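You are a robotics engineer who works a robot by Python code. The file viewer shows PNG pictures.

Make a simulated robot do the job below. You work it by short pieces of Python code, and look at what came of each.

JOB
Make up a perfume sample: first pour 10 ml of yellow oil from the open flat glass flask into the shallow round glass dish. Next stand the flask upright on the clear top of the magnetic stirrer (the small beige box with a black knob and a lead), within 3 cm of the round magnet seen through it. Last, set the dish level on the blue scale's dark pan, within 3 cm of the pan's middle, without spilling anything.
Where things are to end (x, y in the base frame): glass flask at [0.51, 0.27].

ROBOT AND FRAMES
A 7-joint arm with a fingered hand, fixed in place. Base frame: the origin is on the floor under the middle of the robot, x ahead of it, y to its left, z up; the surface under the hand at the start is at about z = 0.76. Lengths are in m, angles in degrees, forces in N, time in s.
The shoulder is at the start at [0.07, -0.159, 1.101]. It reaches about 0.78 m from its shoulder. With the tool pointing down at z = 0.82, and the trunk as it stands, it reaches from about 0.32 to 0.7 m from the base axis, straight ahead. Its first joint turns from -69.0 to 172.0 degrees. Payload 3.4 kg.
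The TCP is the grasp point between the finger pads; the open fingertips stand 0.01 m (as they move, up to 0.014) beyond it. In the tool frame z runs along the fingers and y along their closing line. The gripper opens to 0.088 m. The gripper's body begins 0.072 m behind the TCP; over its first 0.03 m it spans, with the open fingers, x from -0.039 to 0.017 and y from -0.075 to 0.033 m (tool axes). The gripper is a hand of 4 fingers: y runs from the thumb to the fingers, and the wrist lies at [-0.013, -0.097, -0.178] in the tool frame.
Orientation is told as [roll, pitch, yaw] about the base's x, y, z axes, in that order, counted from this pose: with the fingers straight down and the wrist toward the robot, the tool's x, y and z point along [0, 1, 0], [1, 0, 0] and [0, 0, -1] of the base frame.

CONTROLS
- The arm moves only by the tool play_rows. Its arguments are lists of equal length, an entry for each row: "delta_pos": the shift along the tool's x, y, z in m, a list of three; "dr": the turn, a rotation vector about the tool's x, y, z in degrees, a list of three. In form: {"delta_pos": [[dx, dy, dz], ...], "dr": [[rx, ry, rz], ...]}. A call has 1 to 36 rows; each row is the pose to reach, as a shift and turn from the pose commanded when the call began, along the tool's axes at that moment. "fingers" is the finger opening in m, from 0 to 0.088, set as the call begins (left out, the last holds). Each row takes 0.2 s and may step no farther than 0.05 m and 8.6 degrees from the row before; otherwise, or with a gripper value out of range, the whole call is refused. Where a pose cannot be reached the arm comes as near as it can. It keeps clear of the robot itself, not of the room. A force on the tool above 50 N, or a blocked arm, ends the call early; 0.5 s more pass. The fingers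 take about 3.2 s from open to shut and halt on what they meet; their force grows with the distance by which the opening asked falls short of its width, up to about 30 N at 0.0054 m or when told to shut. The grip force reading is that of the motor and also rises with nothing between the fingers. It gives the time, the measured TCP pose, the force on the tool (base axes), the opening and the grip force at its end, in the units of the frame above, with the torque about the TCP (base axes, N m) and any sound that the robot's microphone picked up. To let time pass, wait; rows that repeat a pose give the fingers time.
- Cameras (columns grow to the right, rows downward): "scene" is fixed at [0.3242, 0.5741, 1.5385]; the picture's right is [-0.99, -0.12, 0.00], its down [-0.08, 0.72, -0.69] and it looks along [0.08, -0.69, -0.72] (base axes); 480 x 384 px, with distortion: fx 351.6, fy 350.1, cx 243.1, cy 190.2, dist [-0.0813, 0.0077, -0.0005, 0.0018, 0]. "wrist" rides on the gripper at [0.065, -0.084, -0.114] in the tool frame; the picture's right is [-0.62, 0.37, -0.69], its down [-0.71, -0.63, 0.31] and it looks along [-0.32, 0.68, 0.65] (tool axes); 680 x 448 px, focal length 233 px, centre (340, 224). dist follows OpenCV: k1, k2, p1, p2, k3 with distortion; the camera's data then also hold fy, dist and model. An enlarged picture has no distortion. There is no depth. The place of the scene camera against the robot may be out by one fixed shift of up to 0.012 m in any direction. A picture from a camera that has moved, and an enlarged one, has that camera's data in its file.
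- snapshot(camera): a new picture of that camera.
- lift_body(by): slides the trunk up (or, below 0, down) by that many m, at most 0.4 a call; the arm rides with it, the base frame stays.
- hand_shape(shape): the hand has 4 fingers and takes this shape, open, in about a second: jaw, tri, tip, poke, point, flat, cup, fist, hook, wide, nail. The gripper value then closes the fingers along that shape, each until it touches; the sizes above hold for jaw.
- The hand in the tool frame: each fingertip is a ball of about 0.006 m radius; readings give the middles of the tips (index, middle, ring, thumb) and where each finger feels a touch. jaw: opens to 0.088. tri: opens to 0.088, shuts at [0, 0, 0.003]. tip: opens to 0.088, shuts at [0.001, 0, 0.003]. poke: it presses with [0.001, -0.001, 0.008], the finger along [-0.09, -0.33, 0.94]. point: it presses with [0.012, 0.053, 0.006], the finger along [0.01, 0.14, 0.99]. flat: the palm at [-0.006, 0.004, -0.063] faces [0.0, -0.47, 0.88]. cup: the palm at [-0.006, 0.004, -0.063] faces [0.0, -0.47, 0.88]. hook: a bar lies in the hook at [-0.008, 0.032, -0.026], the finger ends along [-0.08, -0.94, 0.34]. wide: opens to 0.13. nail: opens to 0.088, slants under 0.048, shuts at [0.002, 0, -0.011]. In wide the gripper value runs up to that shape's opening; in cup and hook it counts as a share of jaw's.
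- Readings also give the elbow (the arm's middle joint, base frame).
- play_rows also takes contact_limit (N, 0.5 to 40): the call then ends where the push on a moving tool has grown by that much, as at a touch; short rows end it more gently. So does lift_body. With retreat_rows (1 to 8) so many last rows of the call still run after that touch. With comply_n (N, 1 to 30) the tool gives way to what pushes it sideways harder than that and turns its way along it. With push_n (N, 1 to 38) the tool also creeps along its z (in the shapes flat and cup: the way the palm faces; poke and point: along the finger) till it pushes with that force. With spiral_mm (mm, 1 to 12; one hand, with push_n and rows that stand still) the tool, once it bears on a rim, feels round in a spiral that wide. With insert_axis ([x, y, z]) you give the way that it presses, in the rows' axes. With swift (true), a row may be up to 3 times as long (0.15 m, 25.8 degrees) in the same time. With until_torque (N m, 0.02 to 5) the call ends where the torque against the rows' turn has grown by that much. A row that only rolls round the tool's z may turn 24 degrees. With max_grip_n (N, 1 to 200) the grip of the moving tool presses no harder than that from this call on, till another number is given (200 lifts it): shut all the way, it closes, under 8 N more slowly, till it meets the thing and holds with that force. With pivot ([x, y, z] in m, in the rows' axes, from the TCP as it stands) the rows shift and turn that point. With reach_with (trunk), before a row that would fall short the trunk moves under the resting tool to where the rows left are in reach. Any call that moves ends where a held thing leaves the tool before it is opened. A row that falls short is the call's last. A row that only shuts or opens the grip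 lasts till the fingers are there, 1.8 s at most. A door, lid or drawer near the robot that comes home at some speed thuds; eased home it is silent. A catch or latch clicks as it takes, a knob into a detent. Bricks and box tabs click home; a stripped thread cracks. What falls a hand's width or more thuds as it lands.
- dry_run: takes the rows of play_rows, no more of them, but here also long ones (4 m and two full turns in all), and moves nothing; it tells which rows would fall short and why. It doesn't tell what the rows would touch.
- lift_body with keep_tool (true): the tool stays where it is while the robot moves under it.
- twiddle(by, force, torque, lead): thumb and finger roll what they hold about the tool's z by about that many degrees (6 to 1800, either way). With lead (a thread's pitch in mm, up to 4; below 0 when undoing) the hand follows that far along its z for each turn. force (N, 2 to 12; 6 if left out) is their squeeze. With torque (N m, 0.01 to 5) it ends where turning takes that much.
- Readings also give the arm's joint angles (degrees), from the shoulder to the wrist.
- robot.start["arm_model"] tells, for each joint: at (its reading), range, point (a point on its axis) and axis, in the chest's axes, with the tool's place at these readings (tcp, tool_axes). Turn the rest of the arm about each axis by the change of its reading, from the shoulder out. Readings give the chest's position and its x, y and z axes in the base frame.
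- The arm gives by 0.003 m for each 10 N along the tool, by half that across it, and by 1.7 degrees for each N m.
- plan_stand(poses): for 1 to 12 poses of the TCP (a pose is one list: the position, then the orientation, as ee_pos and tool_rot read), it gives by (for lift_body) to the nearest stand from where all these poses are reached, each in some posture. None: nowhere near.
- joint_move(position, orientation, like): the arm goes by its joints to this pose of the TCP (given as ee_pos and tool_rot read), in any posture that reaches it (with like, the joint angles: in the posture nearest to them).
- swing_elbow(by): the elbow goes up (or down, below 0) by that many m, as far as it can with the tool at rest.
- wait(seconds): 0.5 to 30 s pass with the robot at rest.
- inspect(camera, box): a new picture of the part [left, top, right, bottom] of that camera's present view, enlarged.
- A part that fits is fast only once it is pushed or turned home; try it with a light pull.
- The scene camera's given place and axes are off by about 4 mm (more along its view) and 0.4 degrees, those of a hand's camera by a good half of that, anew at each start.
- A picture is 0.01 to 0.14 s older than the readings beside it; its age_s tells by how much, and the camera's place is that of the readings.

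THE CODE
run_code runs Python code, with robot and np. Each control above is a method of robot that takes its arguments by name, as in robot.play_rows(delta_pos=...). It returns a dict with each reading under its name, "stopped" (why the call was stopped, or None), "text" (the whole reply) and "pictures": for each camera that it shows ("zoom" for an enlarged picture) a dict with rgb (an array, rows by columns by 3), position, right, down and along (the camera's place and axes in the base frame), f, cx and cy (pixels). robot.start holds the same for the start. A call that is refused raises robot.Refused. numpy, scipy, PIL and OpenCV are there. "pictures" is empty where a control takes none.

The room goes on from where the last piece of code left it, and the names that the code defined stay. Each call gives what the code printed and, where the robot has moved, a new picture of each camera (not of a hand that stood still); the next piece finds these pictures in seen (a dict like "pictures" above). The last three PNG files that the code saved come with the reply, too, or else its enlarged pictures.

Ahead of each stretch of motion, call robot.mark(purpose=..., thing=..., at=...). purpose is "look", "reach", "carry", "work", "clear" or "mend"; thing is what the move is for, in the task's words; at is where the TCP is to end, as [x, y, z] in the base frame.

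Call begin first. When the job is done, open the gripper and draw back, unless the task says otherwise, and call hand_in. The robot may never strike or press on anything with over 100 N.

Request:
begin()

```text
The code runs in /workdir/runs/start0.
time_s: 0.0
ee_pos: [0.3336, -0.4368, 1.0891]
tool_rot: [0.1, 0.0, 0.1]
ft_force: [0.3, 0.1, 0.3]
moment: [0.01, 0.02, -0.01]
grip_width: 0.0878
grip_force: 0.1
shape: jaw
fingertips: [[0.0047, 0.0487, 0.002], [-0.0087, 0.0497, 0.0025], [-0.0235, 0.0503, 0.0], [-0.0003, -0.0498, 0.0009]]
joint angles: [140.8, 107.6, 85.5, 110.8, -90.9, -99.5, 3.2]
elbow: [0.0351, -0.4303, 1.055]
trunk travel left (down, up): [-0.723, 0.117]
chest position: [0.0, -0.0028, 1.0998]
chest axes: [[1.0, -0.0002, 0.0002], [0.0002, 1.0, 0.0019], [-0.0002, -0.0019, 1.0]]
at 0 s; pictures: scene, wrist
```

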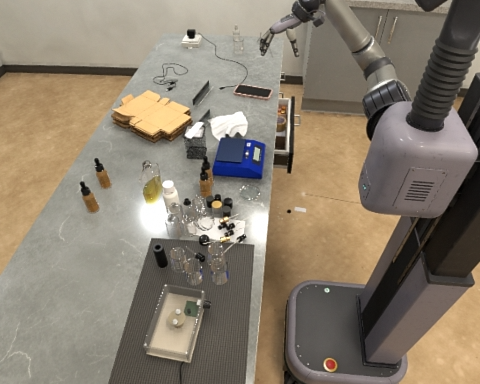

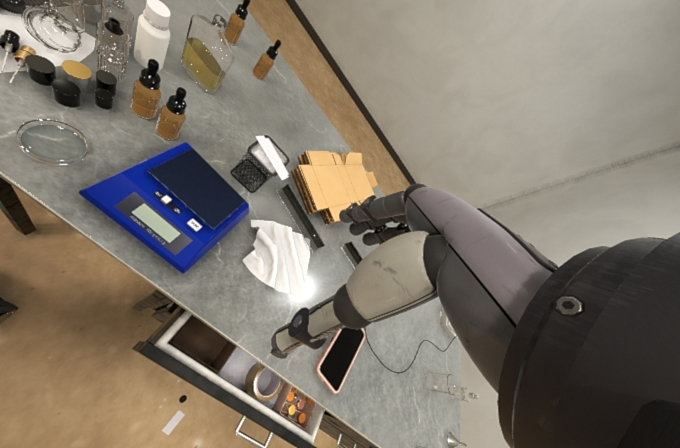

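```python
print(robot.start.keys())
for k,v in robot.start.items():
    if k not in('pictures','text'): print(k,v)
for c,p in robot.start['pictures'].items():
    print(c,{k:(v if k!='rgb' else v.shape) for k,v in p.items()})
r=robot.inspect(camera='scene',box=[120,130,280,258])
print(r['text'])
print({k:(v if k!='rgb' else v.shape) for k,v in r['pictures']['zoom'].items()})
z1=r['pictures']['zoom']
r=robot.inspect(camera='scene',box=[110,230,270,370]);z2=r['pictures']['zoom']
r=robot.inspect(camera='wrist',box=[0,0,300,200]);z3=r['pictures']['zoom']
```

```text
dict_keys(['stopped', 'text', 'time_s', 'ee_pos', 'tool_rot', 'ft_force', 'moment', 'grip_width', 'grip_force', 'shape', 'fingertips', 'joint angles', 'elbow', 'trunk travel left (down, up)', 'chest position', 'chest axes', 'pictures', 'arm_model'])
stopped None
time_s 0.0
ee_pos [0.3336, -0.4368, 1.0891]
tool_rot [0.1, 0.0, 0.1]
ft_force [0.3, 0.1, 0.3]
moment [0.01, 0.02, -0.01]
grip_width 0.0878
grip_force 0.1
shape jaw
fingertips [[0.0047, 0.0487, 0.002], [-0.0087, 0.0497, 0.0025], [-0.0235, 0.0503, 0.0], [-0.0003, -0.0498, 0.0009]]
joint angles [140.8, 107.6, 85.5, 110.8, -90.9, -99.5, 3.2]
elbow [0.0351, -0.4303, 1.055]
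trunk travel left (down, up) [-0.723, 0.117]
chest position [0.0, -0.0028, 1.0998]
chest axes [[1.0, -0.0002, 0.0002], [0.0002, 1.0, 0.0019], [-0.0002, -0.0019, 1.0]]
arm_model {'at': [140.77, 107.63, 85.51, 110.77, -90.88, -99.54, 3.18], 'range': [[-66.0, 170.0], [-23.0, 147.0], [-147.0, 147.0], [2.0, 144.0], [-164.0, 164.0], [-115.0, 115.0], [-172.0, 172.0]], 'point': [[0.0703, -0.09, 0.0004], [0.0703, -0.1567, 0.0006], [0.0542, -0.2367, -0.019], [0.0356, -0.432, -0.0449], [0.1014, -0.4551, 0.0236], [0.2379, -0.4438, 0.1677], [0.271, -0.4439, 0.1238]], 'axis': [[0.0, -1.0, 0.0019], [0.7745, -0.0012, -0.6326], [-0.1915, -0.9535, -0.2327], [-0.7249, -0.0224, 0.6885], [0.6866, 0.0572, 0.7248], [0.0445, -0.9983, 0.0366], [0.6018, -0.0025, -0.7986]], 'slides': [False, False, False, False, False, False, False], 'tcp': [0.3348, -0.4317, -0.0102], 'tool_axes': [[-0.0002, 1.0, -0.0032], [1.0, 0.0002, 0.0], [0.0, -0.0032, -1.0]]}
scene {'position': array([0.3242, 0.5741, 1.5385]), 'right': array([-0.9932, -0.1165,  0.    ]), 'down': array([-0.0839,  0.7153, -0.6938]), 'along': array([ 0.0808, -0.689 , -0.7202]), 'f': 351.6, 'cx': 243.1, 'cy': 190.2, 'fy': 350.1, 'dist': array([-0.0813,  0.0077, -0.0005,  0.0018,  0.    ]), 'model': 'radial', 'age_s': 0.126, 'rgb': (384, 480, 3)}
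wrist {'position': array([ 0.2509, -0.3714,  1.2017]), 'right': array([ 0.3673, -0.6207,  0.6926]), 'down': array([-0.6307, -0.7135, -0.305 ]), 'along': array([ 0.6835, -0.3249, -0.6536]), 'f': 232.6, 'cx': 340.0, 'cy': 224.0, 'age_s': 0.128, 'rgb': (448, 680, 3)}
2.95 times; it has an f, cx and cy of its own
{'position': array([0.3242, 0.5741, 1.5385]), 'right': array([-0.9932, -0.1165,  0.    ]), 'down': array([-0.0839,  0.7153, -0.6938]), 'along': array([ 0.0808, -0.689 , -0.7202]), 'f': 1035.8, 'cx': 369.6, 'cy': 180.3, 'age_s': 0.126, 'rgb': (384, 480, 3)}
at 0 s; pictures: 002_zoom.png, 003_zoom.png, 004_zoom.png
```

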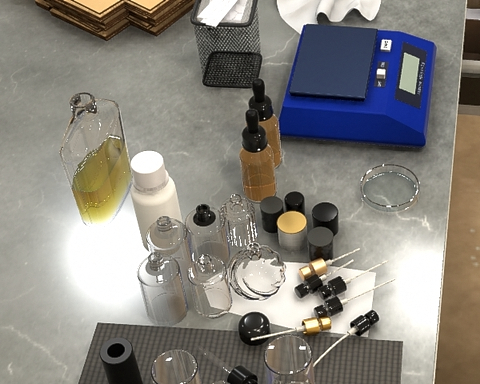

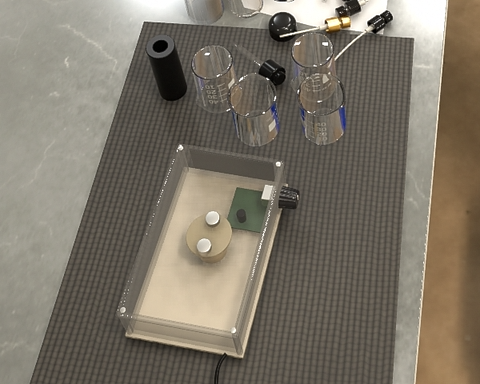

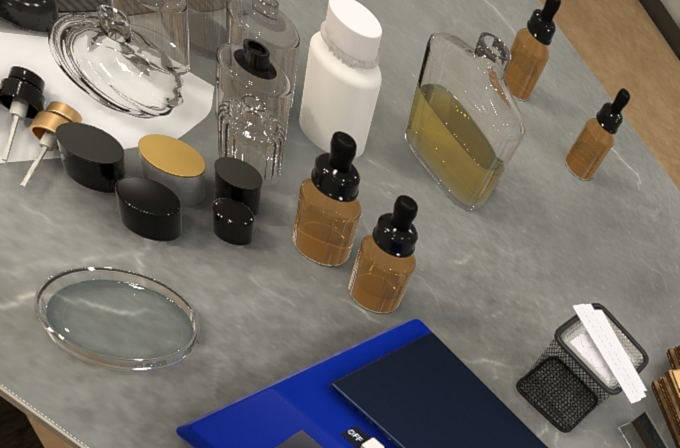

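```python
import cv2
from PIL import Image
from scipy.spatial.transform import Rotation as Rot
def ray(p,u,v):
    if 'dist' in p:
        K=np.array([[p['f'],0,p['cx']],[0,p['fy'],p['cy']],[0,0,1]])
        x,y=cv2.undistortPoints(np.array([[[u,v]]],float),K,np.array(p['dist']))[0,0]
    else:
        x=(u-p['cx'])/p['f'];y=(v-p['cy'])/p['f']
    d=p['along']+x*p['right']+y*p['down']
    return np.array(p['position']),d/np.linalg.norm(d)
def onz(p,u,v,z):
    o,d=ray(p,u,v);return o+d*(z-o[2])/d[2]
def proj(p,P):
    P=np.atleast_2d(P)-p['position']
    c=np.stack([P@p['right'],P@p['down'],P@p['along']],1)
    if 'dist' in p:
        K=np.array([[p['f'],0,p['cx']],[0,p['fy'],p['cy']],[0,0,1]])
        return cv2.projectPoints(c,np.zeros(3),np.zeros(3),K,np.array(p['dist']))[0][:,0]
    return np.stack([p['cx']+p['f']*c[:,0]/c[:,2],p['cy']+p['f']*c[:,1]/c[:,2]],1)
def tri(*obs):
    A=np.zeros((3,3));b=np.zeros(3);rs=[]
    for p,u,v in obs:
        o,d=ray(p,u,v);M=np.eye(3)-np.outer(d,d);A+=M;b+=M@o;rs.append((o,M))
    X=np.linalg.solve(A,b)
    return X,[round(float(np.linalg.norm(M@(X-o))),4) for o,M in rs]
def zoom(cam,box):
    return robot.inspect(camera=cam,box=list(box))['pictures']['zoom']
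def save(p,name,s=2,grid=True,pts=None):
    im=cv2.resize(np.ascontiguousarray(p['rgb']),None,fx=s,fy=s,interpolation=cv2.INTER_CUBIC)
    if grid:
        for x in range(0,p['rgb'].shape[1],50):
            cv2.line(im,(int((x+.5)*s),0),(int((x+.5)*s),8),(255,0,0),1);cv2.putText(im,str(x),(int(x*s)+2,20),0,0.4,(255,0,0),1)
        for y in range(50,p['rgb'].shape[0],50):
            cv2.line(im,(0,int((y+.5)*s)),(8,int((y+.5)*s)),(255,0,0),1);cv2.putText(im,str(y),(10,int(y*s)+4),0,0.4,(255,0,0),1)
    if pts is not None:
        for q in proj(p,pts):
            if np.all(np.abs(q)<5000): cv2.circle(im,(int(round((q[0]+.5)*s-.5)),int(round((q[1]+.5)*s-.5))),1,(255,0,0),-1)
    Image.fromarray(im).save(name)
np.set_printoptions(precision=4,suppress=True,linewidth=150)
fs=zoom('scene',[120,155,184,207]);fw=zoom('wrist',[150,5,280,95]);dw=zoom('wrist',[0,105,110,180])
save(fs,'a.png');save(fw,'b.png');save(dw,'c.png')
```

```text
at 0 s; pictures: a.png, b.png, c.png
```

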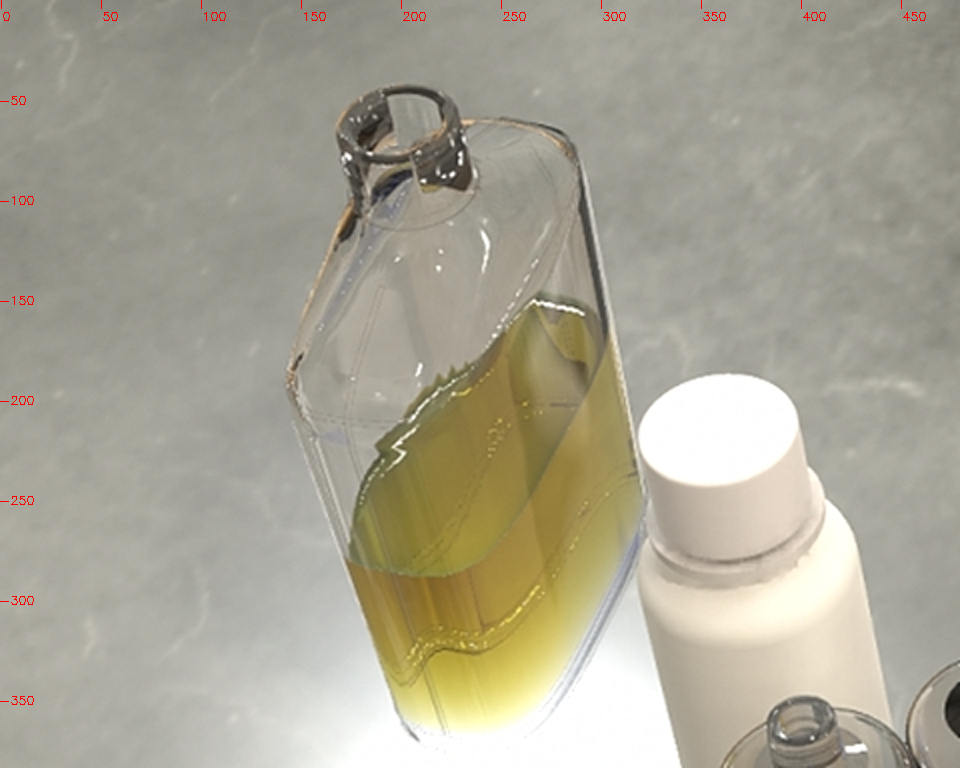

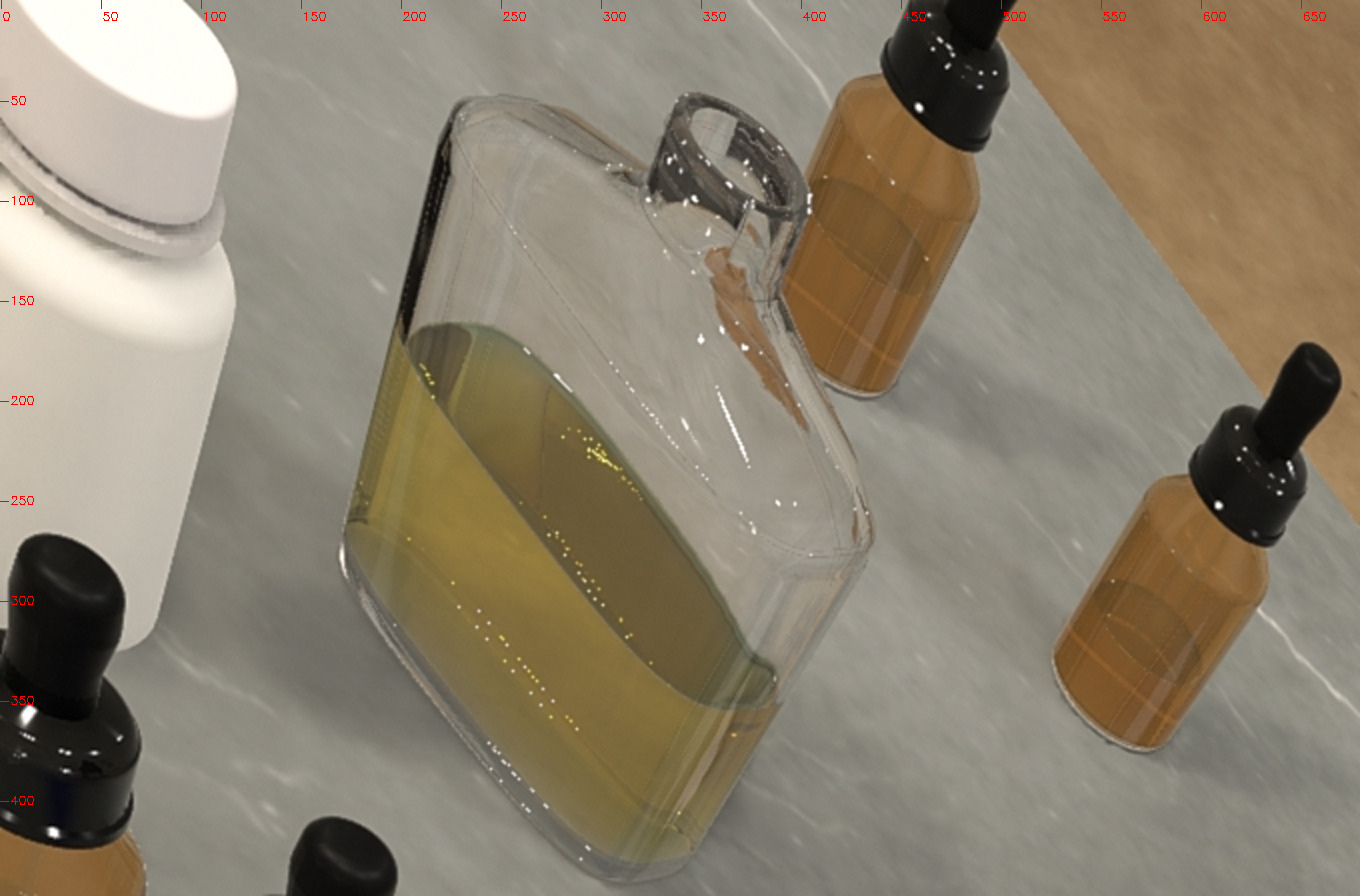

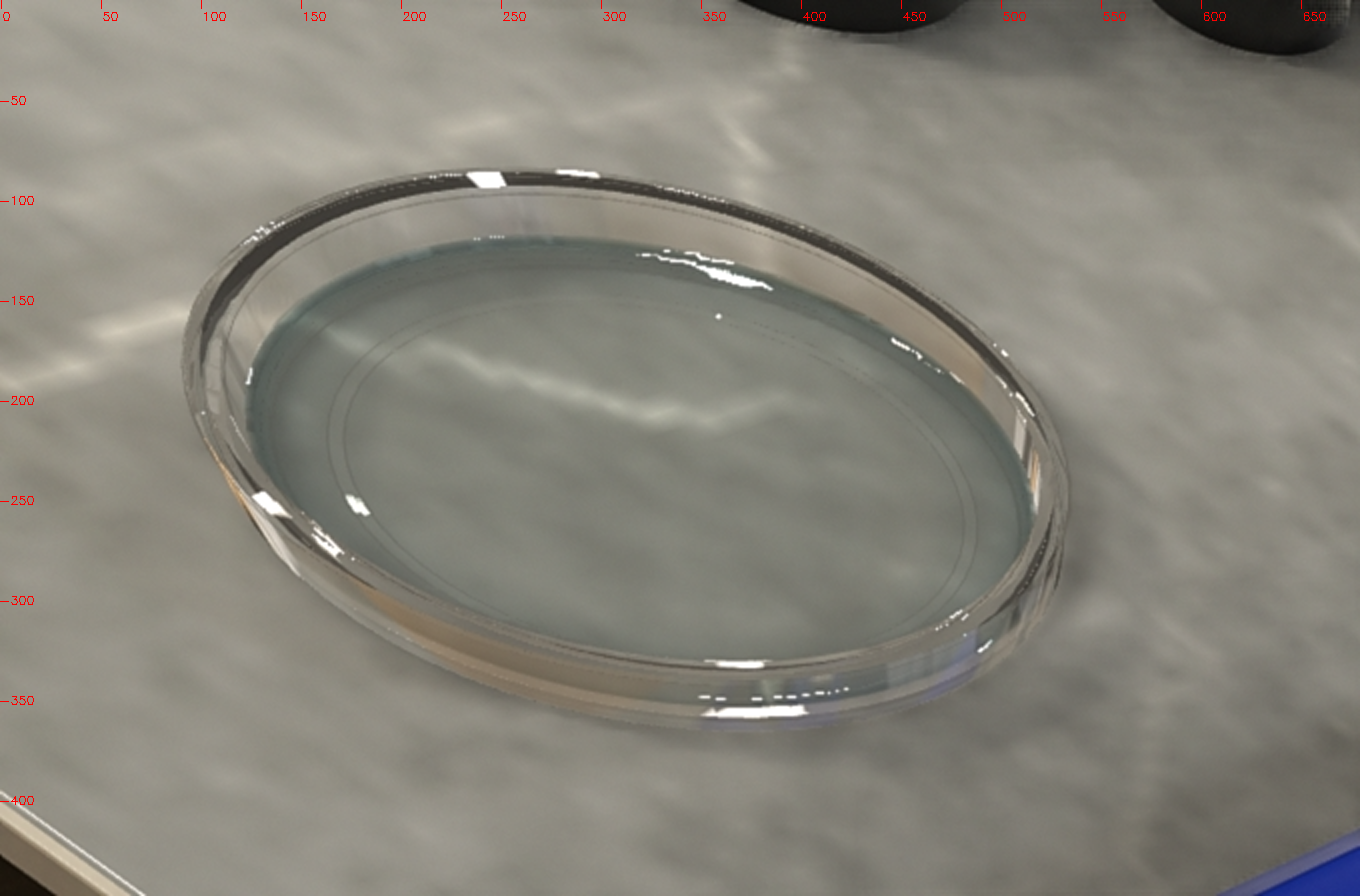

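```python
ds=zoom('scene',[226,172,276,212]);ss=zoom('scene',[200,128,276,188]);sw=zoom('wrist',[65,135,275,275])
save(ds,'a.png');save(ss,'b.png');save(sw,'c.png')
print(tri((fs,199,62),(fw,370,76)))
```

```text
(array([ 0.6784, -0.1169,  0.8952]), [0.0037, 0.0037])
at 0 s; pictures: a.png, b.png, c.png
```

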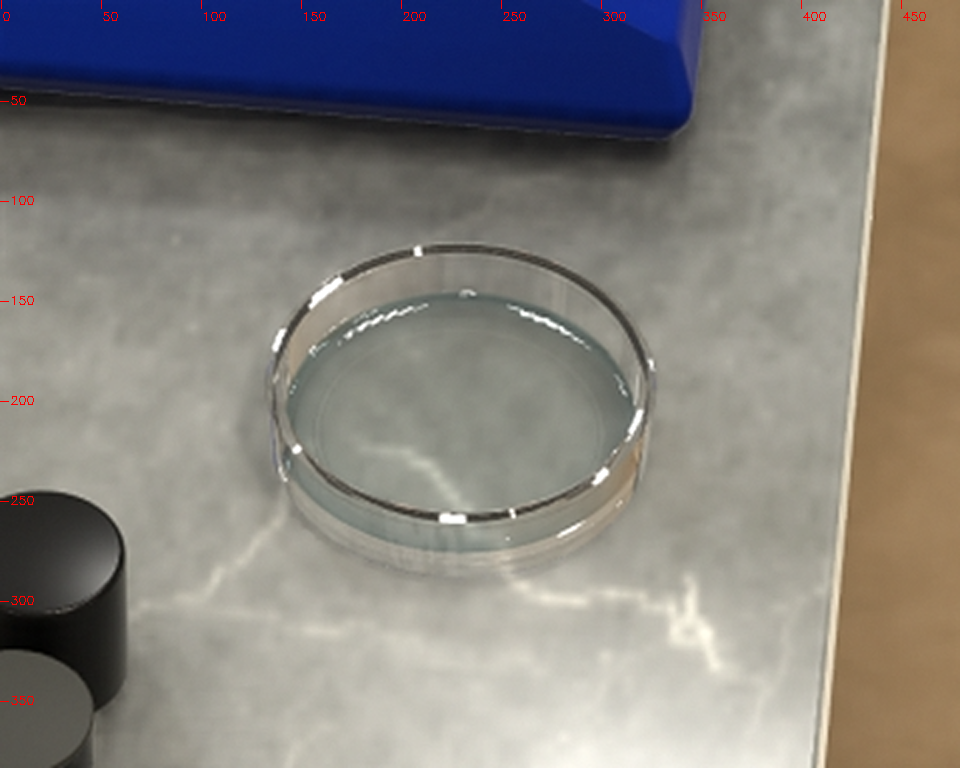

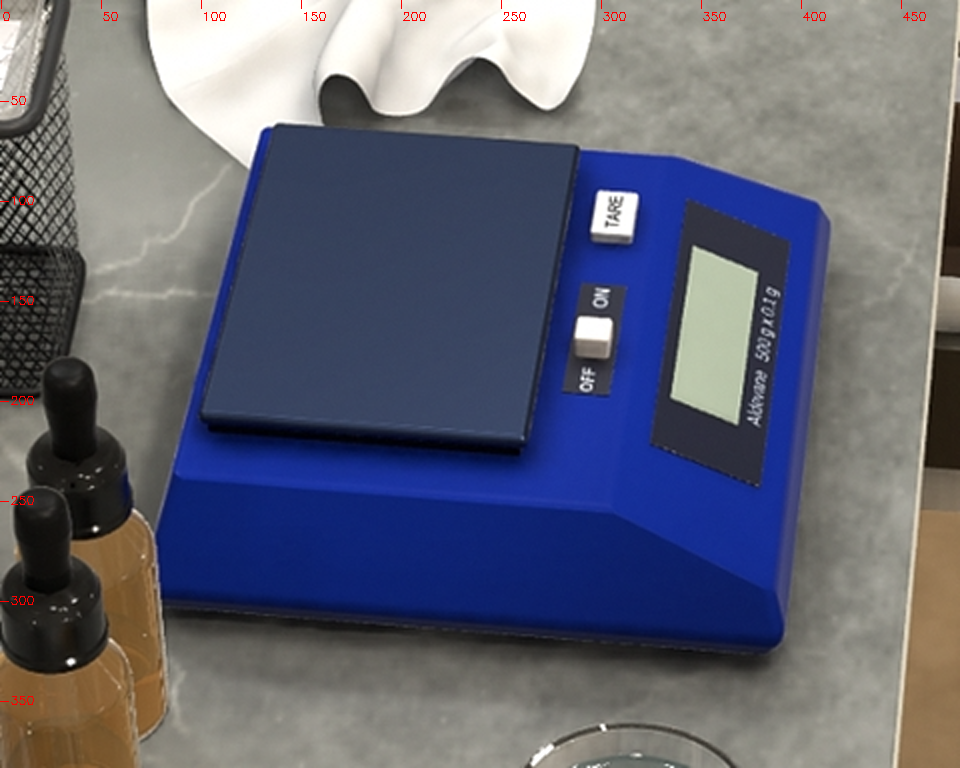

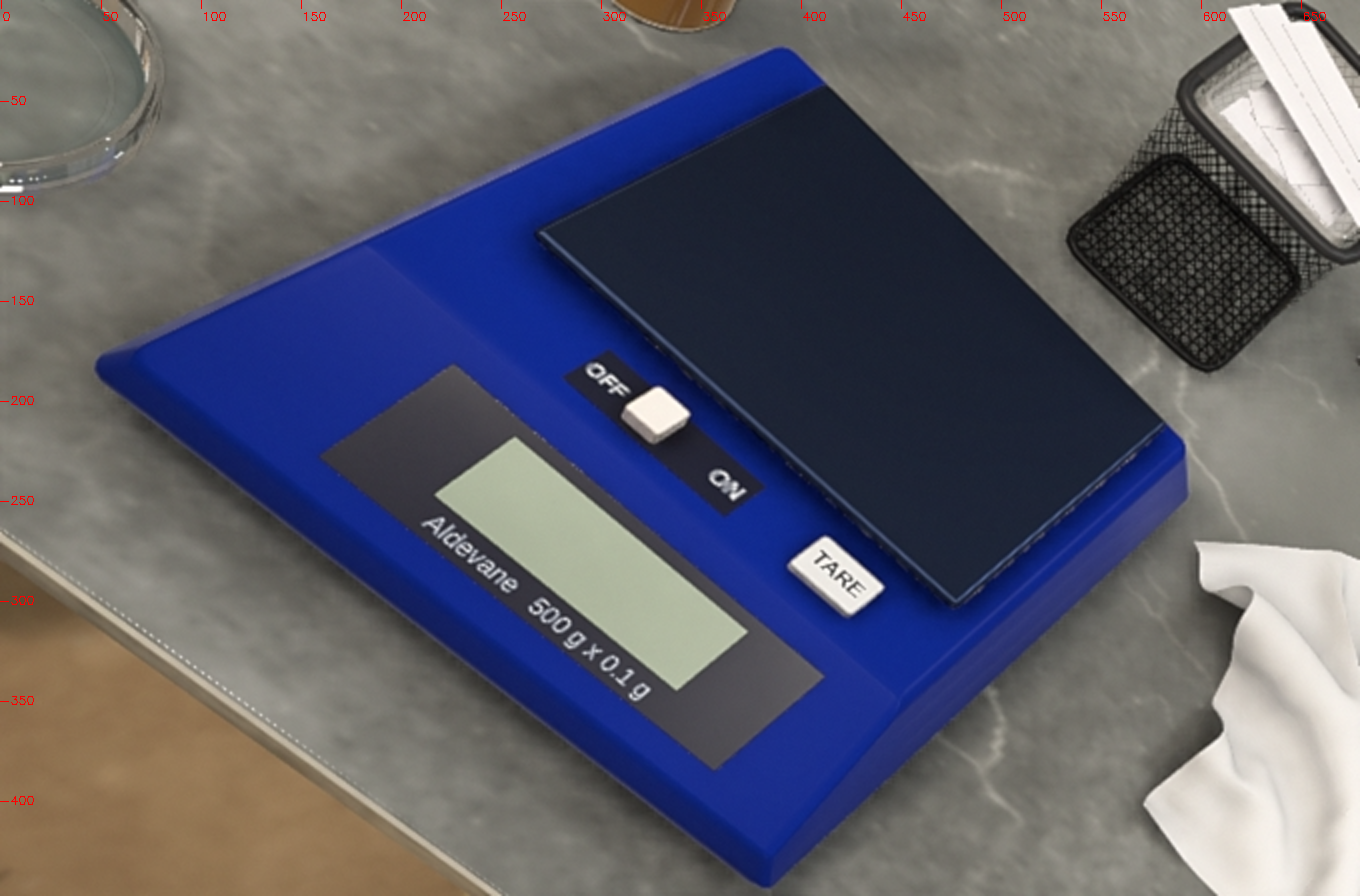

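```python
cor=[((ss,100.5,206),(sw,412,42)),((ss,262,218.5),(sw,268,116)),((ss,289,72.5),(sw,478,301)),((ss,137,62),(sw,581,212)),
((ss,346.5,122.5),(sw,373.5,315.5)),((ss,379,136),(sw,338,344.5)),((ss,368.5,212),(sw,217,247)),((ss,335,199),(sw,257,218))]
for c in cor: print(tri(*c))
hs=zoom('scene',[245,0,325,64]);st=zoom('scene',[135,275,235,370]);mid=zoom('scene',[150,170,250,250])
save(hs,'a.png');save(st,'b.png');save(mid,'c.png')
```

```text
(array([ 0.5099, -0.2509,  0.8053]), [0.0025, 0.0025])
(array([ 0.4279, -0.251 ,  0.8047]), [0.0021, 0.0021])
(array([ 0.4282, -0.3716,  0.8037]), [0.0025, 0.0025])
(array([ 0.5105, -0.3719,  0.8032]), [0.0022, 0.0022])
(array([ 0.3941, -0.3455,  0.793 ]), [0.002, 0.002])
(array([ 0.3765, -0.3454,  0.7854]), [0.002, 0.002])
(array([ 0.3766, -0.2829,  0.7861]), [0.0018, 0.0018])
(array([ 0.3942, -0.2827,  0.7934]), [0.002, 0.002])
at 0 s; pictures: a.png, b.png, c.png
```

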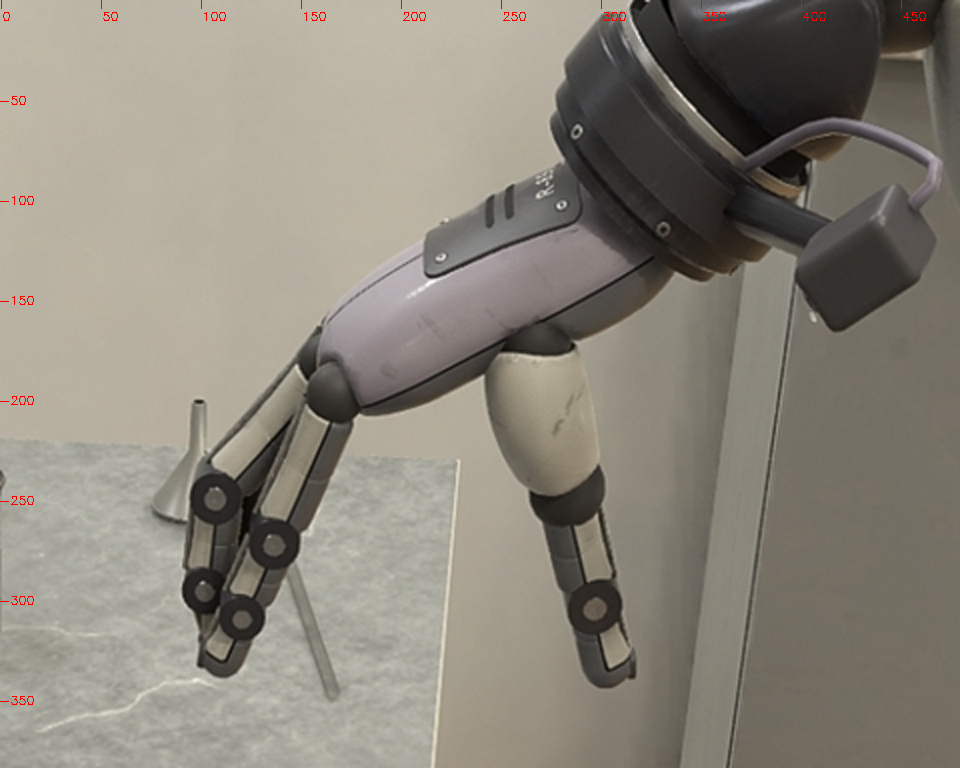

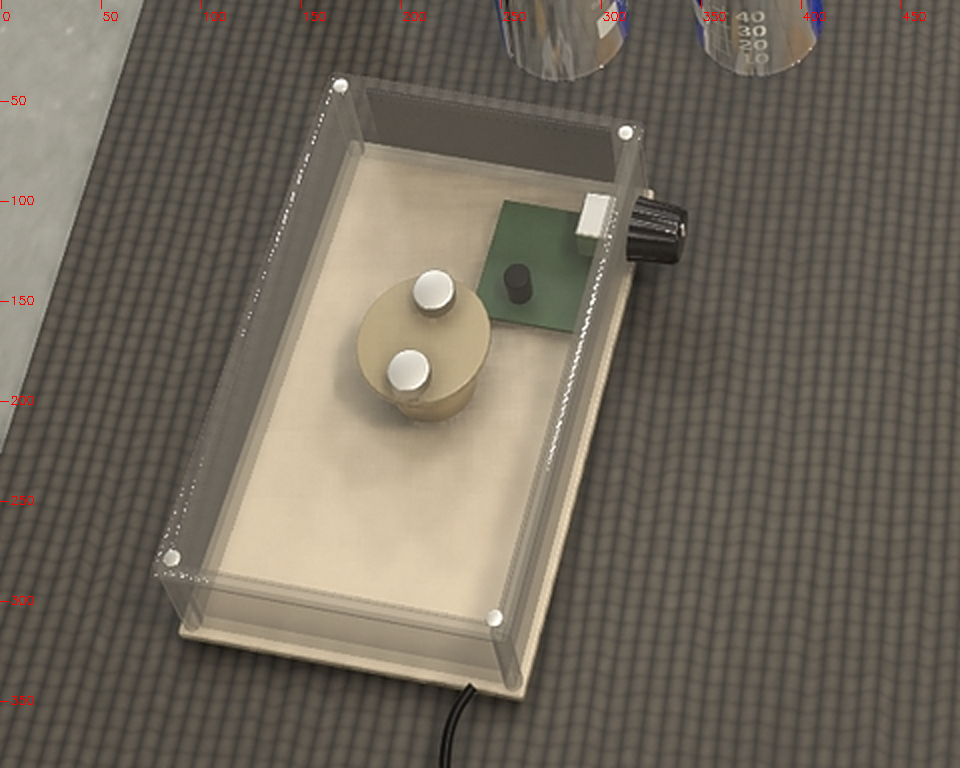

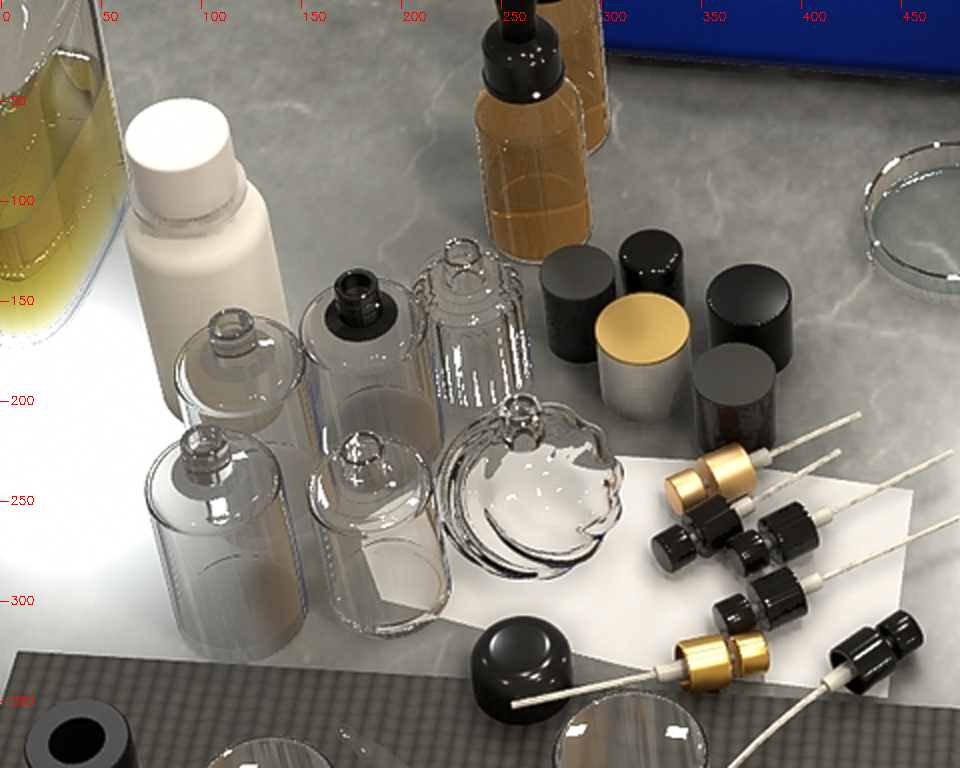

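```python
R0=np.array([[0,1,0],[1,0,0],[0,0,-1]],float).T
def Rof(rpy): return Rot.from_euler('xyz',rpy,degrees=True).as_matrix()@R0
def rpyof(R): return Rot.from_matrix(R@R0.T).as_euler('xyz',degrees=True)
s=robot.start
Rs=Rof(s['tool_rot']);tips=np.array(s['ee_pos'])+np.array(s['fingertips'])@Rs.T
print(tips,proj(hs,tips))
hw=zoom('wrist',[240,180,460,380])
print(proj(hw,tips))
save(hw,'a.png',pts=tips)
w2=zoom('wrist',[0,0,210,145]);save(w2,'b.png')
s2=zoom('scene',[70,120,230,250]);save(s2,'c.png')
```

```text
[[ 0.3823 -0.432   1.0871]
 [ 0.3833 -0.4454  1.0866]
 [ 0.3839 -0.4602  1.0891]
 [ 0.2838 -0.4372  1.0882]] [[113.8702 309.0261]
 [113.833  298.6749]
 [114.9918 281.7662]
 [305.556  312.371 ]]
[[336.0126  85.3972]
 [358.3582 110.6843]
 [387.5875 135.8187]
 [204.18   367.0188]]
at 0 s; pictures: a.png, b.png, c.png
```

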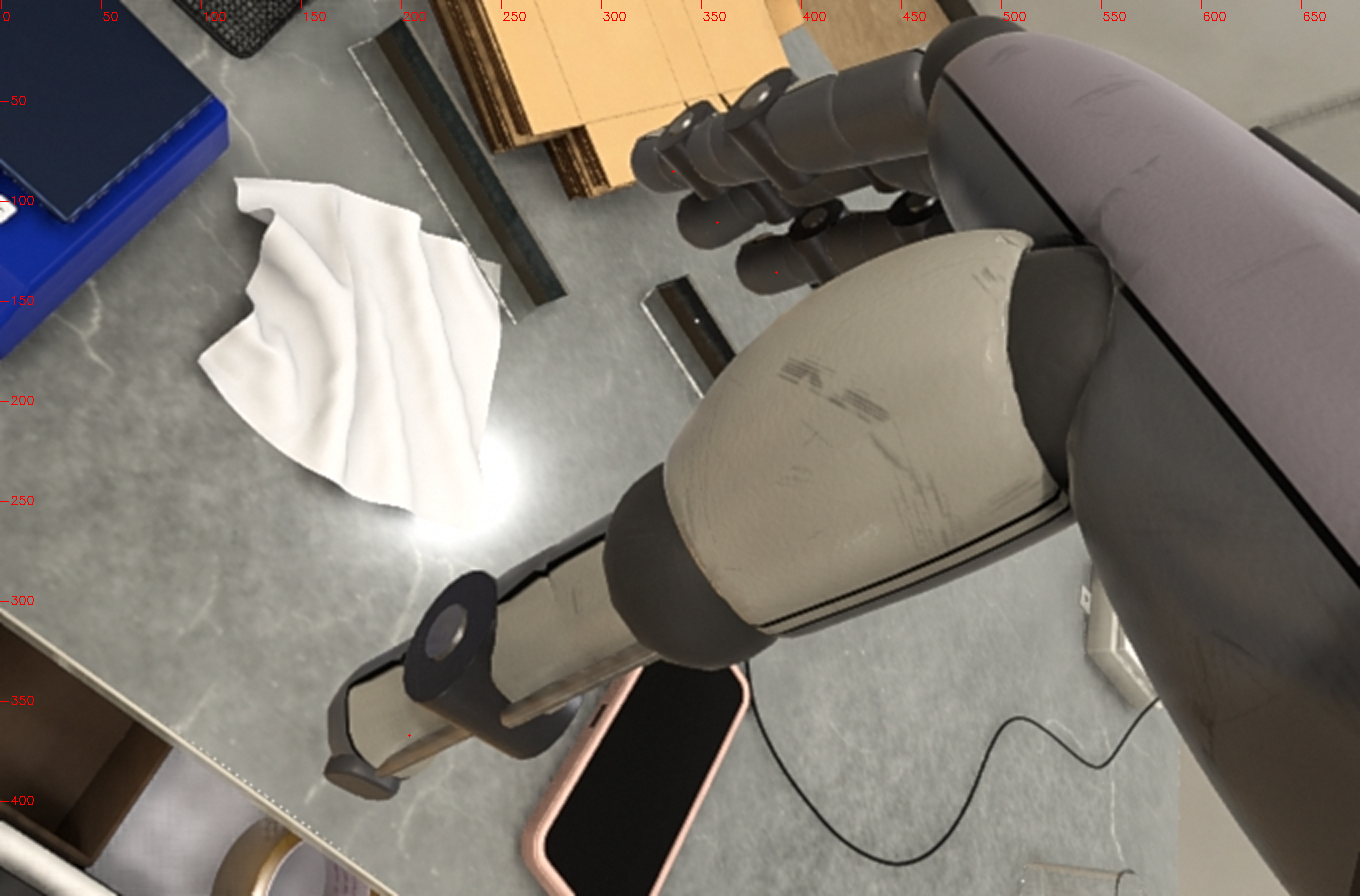

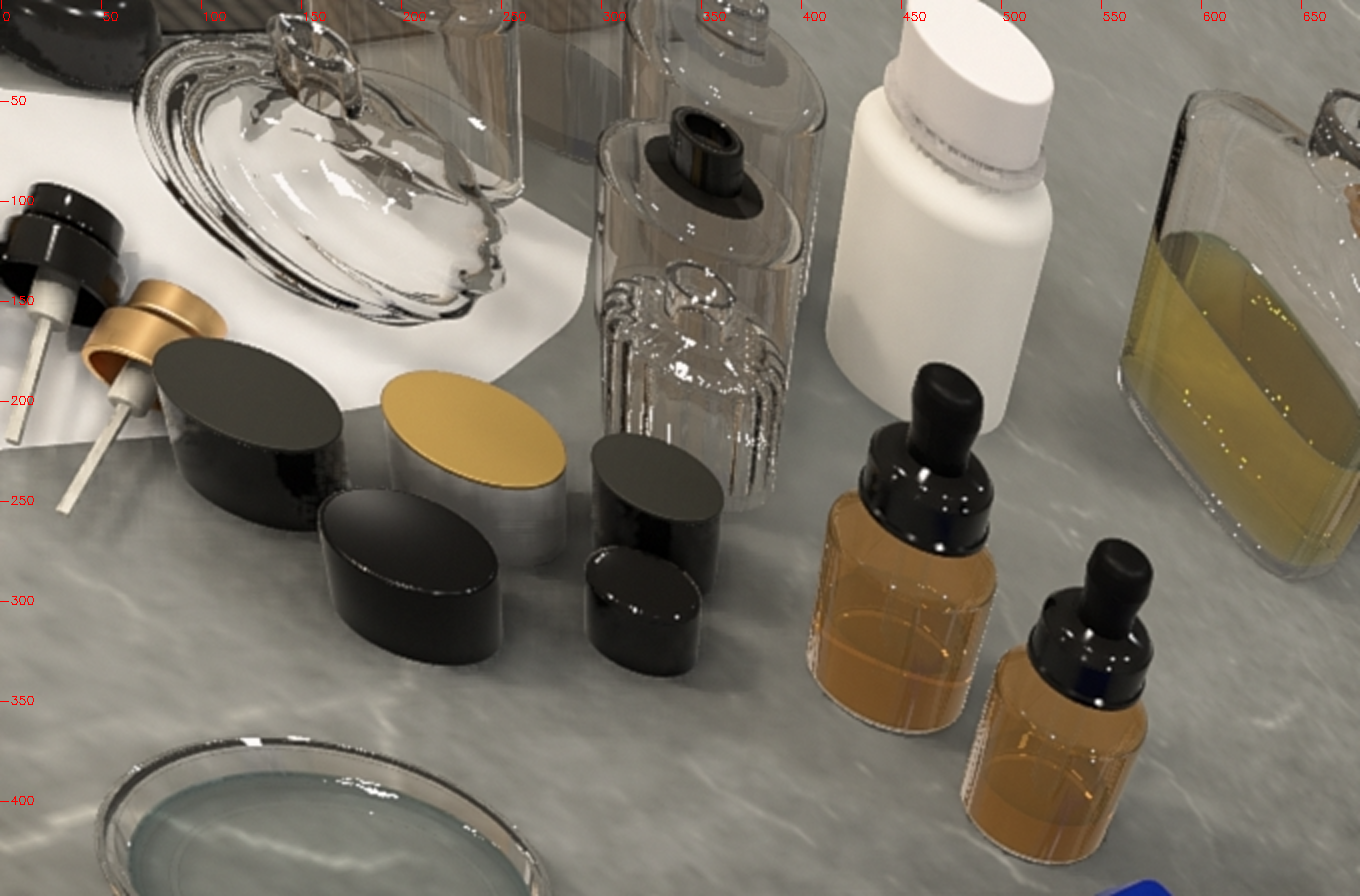

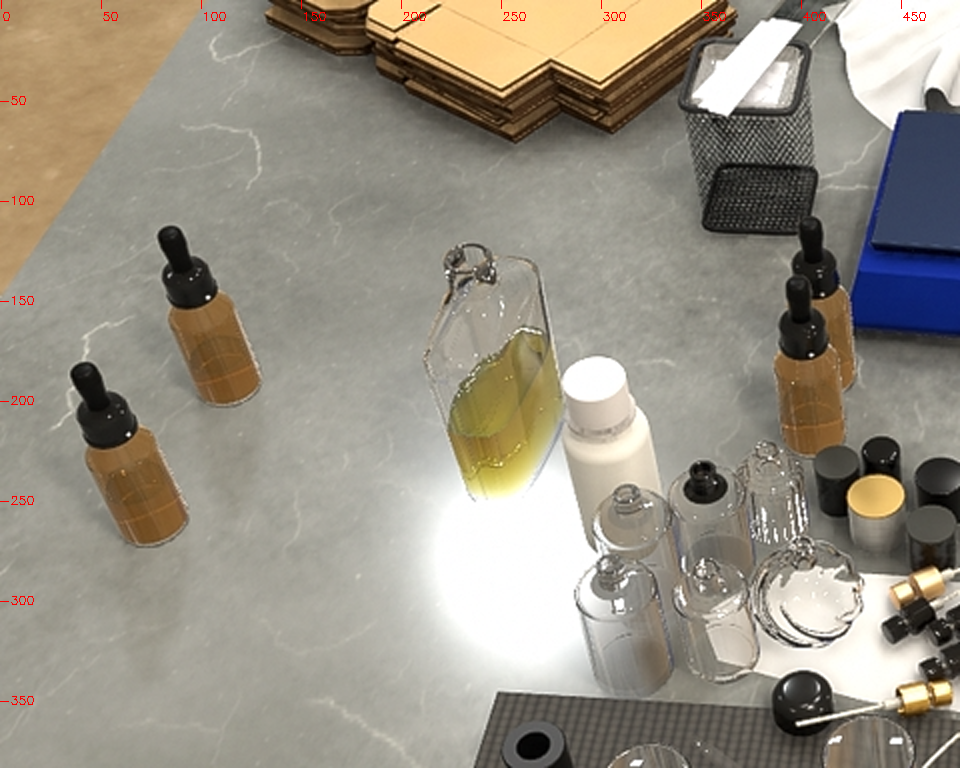

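```python
from scipy.optimize import least_squares
feat={'pan1':cor[0],'pan2':cor[1],'pan3':cor[2],'pan4':cor[3],'l1':cor[4],'l2':cor[5],'l3':cor[6],'l4':cor[7],
'mouth':((fs,199,62),(fw,370,76)),
'gold':((mid,321,164),(w2,236.5,214)),
'grey1':((mid,288.5,139),(w2,328,238)),'grey2':((mid,367,187),(w2,123.5,196.5)),
'blk':((mid,177.5,141),(w2,353,65)),
'white':((fs,360,214.5),(w2,489,20)),
'drop1':((s2,398.5,143),(w2,473,196)),'drop2':((s2,405,113.5),(w2,559,283)),
'drop3':((s2,85.5,119),(fw,654.5,185)),
'dish':((ds,230,191),(dw,313,208)),
'rib':((mid,230.5,126),(w2,350,142)),
}
feat={k:list(v) for k,v in feat.items()}
SP=np.array([0.3242,0.5741,1.5385])
def isscene(p): return np.linalg.norm(np.array(p['position'])-SP)<1e-3
def corr(p,x=None):
    if x is None: x=CAL
    q=dict(p);B=np.stack([p['right'],p['down'],p['along']],1)
    if isscene(p):
        t=x[0:3];B=Rot.from_rotvec(x[3:6]).as_matrix()@B
    else:
        t=B@x[6:9];B=B@Rot.from_rotvec(x[9:12]).as_matrix()
    q['position']=p['position']+t;q['right'],q['down'],q['along']=B.T
    return q
known=[(hs,302,328,tips[3]+[0,0,-.001]),(hs,111,325,tips[0]+[0,0,-.001])]
def bundle():
    global CAL,PT
    names=list(feat);X0=np.array([tri(*feat[n])[0] for n in names])
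    def res(x):
        r=list(x[0:3]/0.007)+list(x[3:6]/np.radians(.3))+list(x[6:9]/0.002)+list(x[9:12]/np.radians(.2))
        X=x[12:].reshape(-1,3)
        for n,P in zip(names,X):
            for p,u,v in feat[n]:
                o,d=ray(corr(p,x),u,v);r+=list(np.cross(d,P-o)/0.0005)
        for p,u,v,P in known:
            o,d=ray(corr(p,x),u,v);r+=list(np.cross(d,P-o)/0.0012)
        return np.array(r)
    so=least_squares(res,np.r_[np.zeros(12),X0.ravel()],loss='soft_l1',x_scale=0.001)
    CAL=so.x[:12];PT={}
    print('CAL',CAL[:3],np.degrees(CAL[3:6]),CAL[6:9],np.degrees(CAL[9:]))
    for n in names:
        X,e=tri(*[(corr(p),u,v) for p,u,v in feat[n]]);PT[n]=X;print(n,X,e)
bundle()
```

```text
CAL [ 0.0001 -0.0037  0.0048] [-0.0348 -0.151  -0.1194] [ 0.      0.0004 -0.0008] [-0.0412 -0.0212 -0.1109]
pan1 [ 0.5076 -0.2533  0.8112] [0.0001, 0.0001]
pan2 [ 0.4261 -0.2534  0.8108] [0.0001, 0.0001]
pan3 [ 0.426  -0.3724  0.8108] [0.0004, 0.0004]
pan4 [ 0.5078 -0.3729  0.8099] [0.0004, 0.0004]
l1 [ 0.3922 -0.3467  0.8001] [0.0001, 0.0001]
l2 [ 0.3748 -0.3466  0.7926] [0.0002, 0.0002]
l3 [ 0.375  -0.2849  0.7927] [0.0, 0.0]
l4 [ 0.3925 -0.2848  0.7999] [0.0001, 0.0001]
mouth [ 0.6761 -0.12    0.8995] [0.0002, 0.0002]
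gold [ 0.4784 -0.0873  0.7894] [0.0, 0.0]
grey1 [ 0.5021 -0.1052  0.79  ] [0.0006, 0.0006]
grey2 [ 0.4482 -0.073   0.7887] [0.0001, 0.0001]
blk [ 0.555  -0.0582  0.8322] [0.0001, 0.0001]
white [ 0.6053 -0.0728  0.8727] [0.0003, 0.0003]
drop1 [ 0.5235 -0.1503  0.8694] [0.0003, 0.0003]
drop2 [ 0.5257 -0.1953  0.8691] [0.0003, 0.0003]
drop3 [ 0.8473 -0.151   0.869 ] [0.0, 0.0]
dish [ 0.3889 -0.1592  0.7768] [0.0006, 0.0006]
rib [ 0.5305 -0.0842  0.8203] [0.0, 0.0]
at 0 s; pictures: none, as the robot has not moved
```

```python
import matplotlib; matplotlib.use('Agg'); import matplotlib.pyplot as plt
Lw=np.array([(402,338),(430,390),(470,448),(520,520),(570,585),(620,645),(660,682),(700,705),(740,708),(770,695),(777,680),(760,660),(720,605),(680,540),(640,480),(590,415),(540,360),(500,333),(460,323),(420,328)])/2-.25
Ls=np.array([(350,555),(370,570),(430,577),(470,572),(500,545),(550,465),(590,385),(607,345),(600,315),(575,297),(540,293),(500,335),(440,380),(385,440),(360,500)])/2-.25
Bw=np.array([(340,550),(350,590),(390,660),(450,735),(520,810),(580,865),(620,882),(660,878),(690,862)])/2-.25
fig,ax=plt.subplots(1,3,figsize=(13,7))
for a,z in zip(ax,(0.812,0.816,0.82)):
    for p,L,zz,c in((fw,Lw,z,'r'),(fs,Ls,z,'b'),(fw,Bw,0.762,'k')):
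        P=np.array([onz(corr(p),u,v,zz) for u,v in L]);a.plot(P[:,0],P[:,1],c+'.-')
    a.plot(*PT['mouth'][:2],'g+');a.set_aspect('equal');a.grid();a.set_title(z)
plt.tight_layout();plt.savefig('a.png')
```

```text
Traceback (most recent call last):
  File "code7", line 2, in <module>
    import matplotlib; matplotlib.use('Agg'); import matplotlib.pyplot as plt
    ^^^^^^^^^^^^^^^^^
ModuleNotFoundError: No module named 'matplotlib'
at 0 s; pictures: none, as the robot has not moved
```

```python
def plot(curves,lim,size=500,step=0.01):
    x0,x1,y0,y1=lim;k=size/(y1-y0);im=np.full((size,int((x1-x0)*k),3),255,np.uint8)
    f=lambda p:(int((p[0]-x0)*k),int((y1-p[1])*k))
    for x in np.arange(np.ceil(x0/step)*step,x1,step): cv2.line(im,f((x,y0)),f((x,y1)),(220,220,220));cv2.putText(im,'%.2f'%x,(f((x,y0))[0],size-4),0,.35,(0,0,0))
    for y in np.arange(np.ceil(y0/step)*step,y1,step): cv2.line(im,f((x0,y)),f((x1,y)),(220,220,220));cv2.putText(im,'%.2f'%y,(0,f((x0,y))[1]),0,.35,(0,0,0))
    for P,c in curves:
        P=np.atleast_2d(P)
        for i,p in enumerate(P):
            cv2.circle(im,f(p),2,c,-1)
            if i: cv2.line(im,f(P[i-1]),f(p),c,1,cv2.LINE_AA)
    return im
Lw=np.array([(402,338),(430,390),(470,448),(520,520),(570,585),(620,645),(660,682),(700,705),(740,708),(770,695),(777,680),(760,660),(720,605),(680,540),(640,480),(590,415),(540,360),(500,333),(460,323),(420,328)])/2-.25
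Ls=np.array([(350,555),(370,570),(430,577),(470,572),(500,545),(550,465),(590,385),(607,345),(600,315),(575,297),(540,293),(500,335),(440,380),(385,440),(360,500)])/2-.25
Bw=np.array([(340,550),(350,590),(390,660),(450,735),(520,810),(580,865),(620,882),(660,878),(690,862)])/2-.25
ims=[]
for z in (0.812,0.816,0.82):
    cs=[(np.array([onz(corr(p),u,v,zz) for u,v in L]),c) for p,L,zz,c in((fw,Lw,z,(255,0,0)),(fs,Ls,z,(0,0,255)),(fw,Bw,0.762,(0,0,0)))]
    ims.append(plot(cs+[(PT['mouth'],(0,160,0))],(0.635,0.715,-0.18,-0.06),680))
Image.fromarray(np.hstack(ims)).save('a.png')
```

```text
at 0 s; pictures: a.png
```

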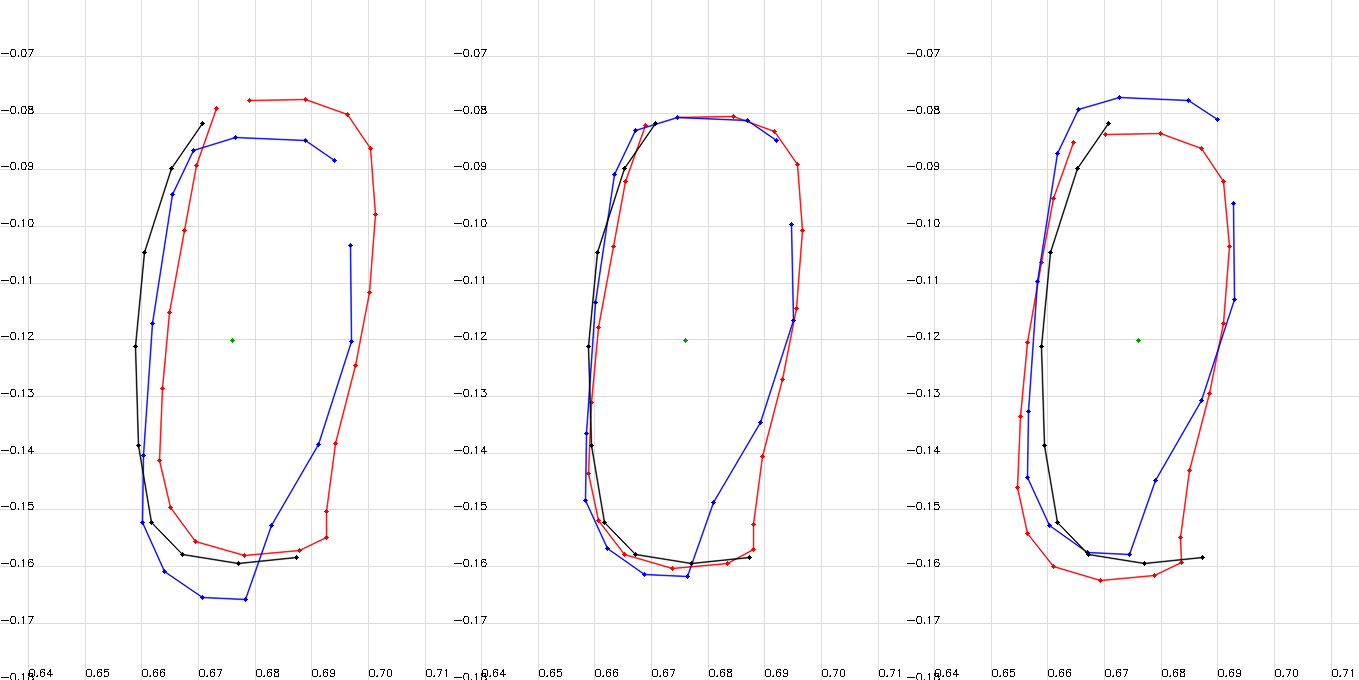

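```python
FC=np.array([0.6763,-0.1202,0.7605]);FY=-6.5
RF=Rot.from_euler('z',FY,degrees=True).as_matrix()
def sring(b,a,z,n=3.6,N=120):
    t=np.linspace(0,2*np.pi,N,endpoint=False)
    return np.stack([b*np.sign(np.cos(t))*np.abs(np.cos(t))**(2/n),a*np.sign(np.sin(t))*np.abs(np.sin(t))**(2/n),np.full(N,z)],1)
FM=np.vstack([sring(.017,.0405,.002),sring(.017,.0405,.056),sring(.017,.0405,.107),sring(.0112,.0112,.125,2,50),sring(.0112,.0112,.139,2,50)])
W=FM@RF.T+FC
save(corr(fs),'a.png',pts=W);save(corr(fw),'b.png',pts=W)
Rw=np.array([(182,360),(195,300),(240,242),(330,195),(480,170),(600,173),(750,205),(880,262),(1000,350),(1060,440),(1068,500)])/2-.25
Rsn=np.array([(266,385),(280,330),(330,280),(400,249),(470,242),(560,260),(630,315),(657,375),(640,440),(590,488),(520,517),(450,523),(380,511),(310,471)])/2-.25
def fitc(P):
    so=least_squares(lambda x:np.hypot(P[:,0]-x[0],P[:,1]-x[1])-x[2],[*P[:,:2].mean(0),.03]);return so.x,so.fun.std()
for z in(0.775,0.777,0.779):
    print(z,fitc(np.array([onz(corr(dw),u,v,z) for u,v in Rw])),fitc(np.array([onz(corr(ds),u,v,z) for u,v in Rsn])))
print('stirrer')
for z in (0.81,0.82): print([onz(corr(st),u,v,z) for u,v in[(170,42.5),(312.5,66),(247,309),(85.5,278.5)]])
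print([onz(corr(st),u,v,0.766) for u,v in[(90,316),(261,348),(326,96)]],onz(corr(st),210.5,165,0.805))
```

```text
0.775 (array([ 0.3902, -0.16  ,  0.0308]), np.float64(8.665629788295073e-05)) (array([ 0.3895, -0.1617,  0.0309]), np.float64(0.0001926176990476813))
0.777 (array([ 0.3895, -0.161 ,  0.0307]), np.float64(8.625052517681963e-05)) (array([ 0.3893, -0.1598,  0.0308]), np.float64(0.0001921162793409164))
0.779 (array([ 0.3889, -0.162 ,  0.0305]), np.float64(8.584475247067027e-05)) (array([ 0.3891, -0.1578,  0.0307]), np.float64(0.0001916148596341609))
stirrer
[array([0.5503, 0.1939, 0.81  ]), array([0.462 , 0.1993, 0.81  ]), array([0.4692, 0.3387, 0.81  ]), array([0.558 , 0.3333, 0.81  ])]
[array([0.5472, 0.199 , 0.82  ]), array([0.4601, 0.2043, 0.82  ]), array([0.4672, 0.3418, 0.82  ]), array([0.5548, 0.3365, 0.82  ])]
[array([0.5633, 0.3382, 0.766 ]), array([0.4657, 0.3437, 0.766 ]), array([0.458 , 0.1959, 0.766 ])] [0.5086 0.2631 0.805 ]
at 0 s; pictures: a.png, b.png
```

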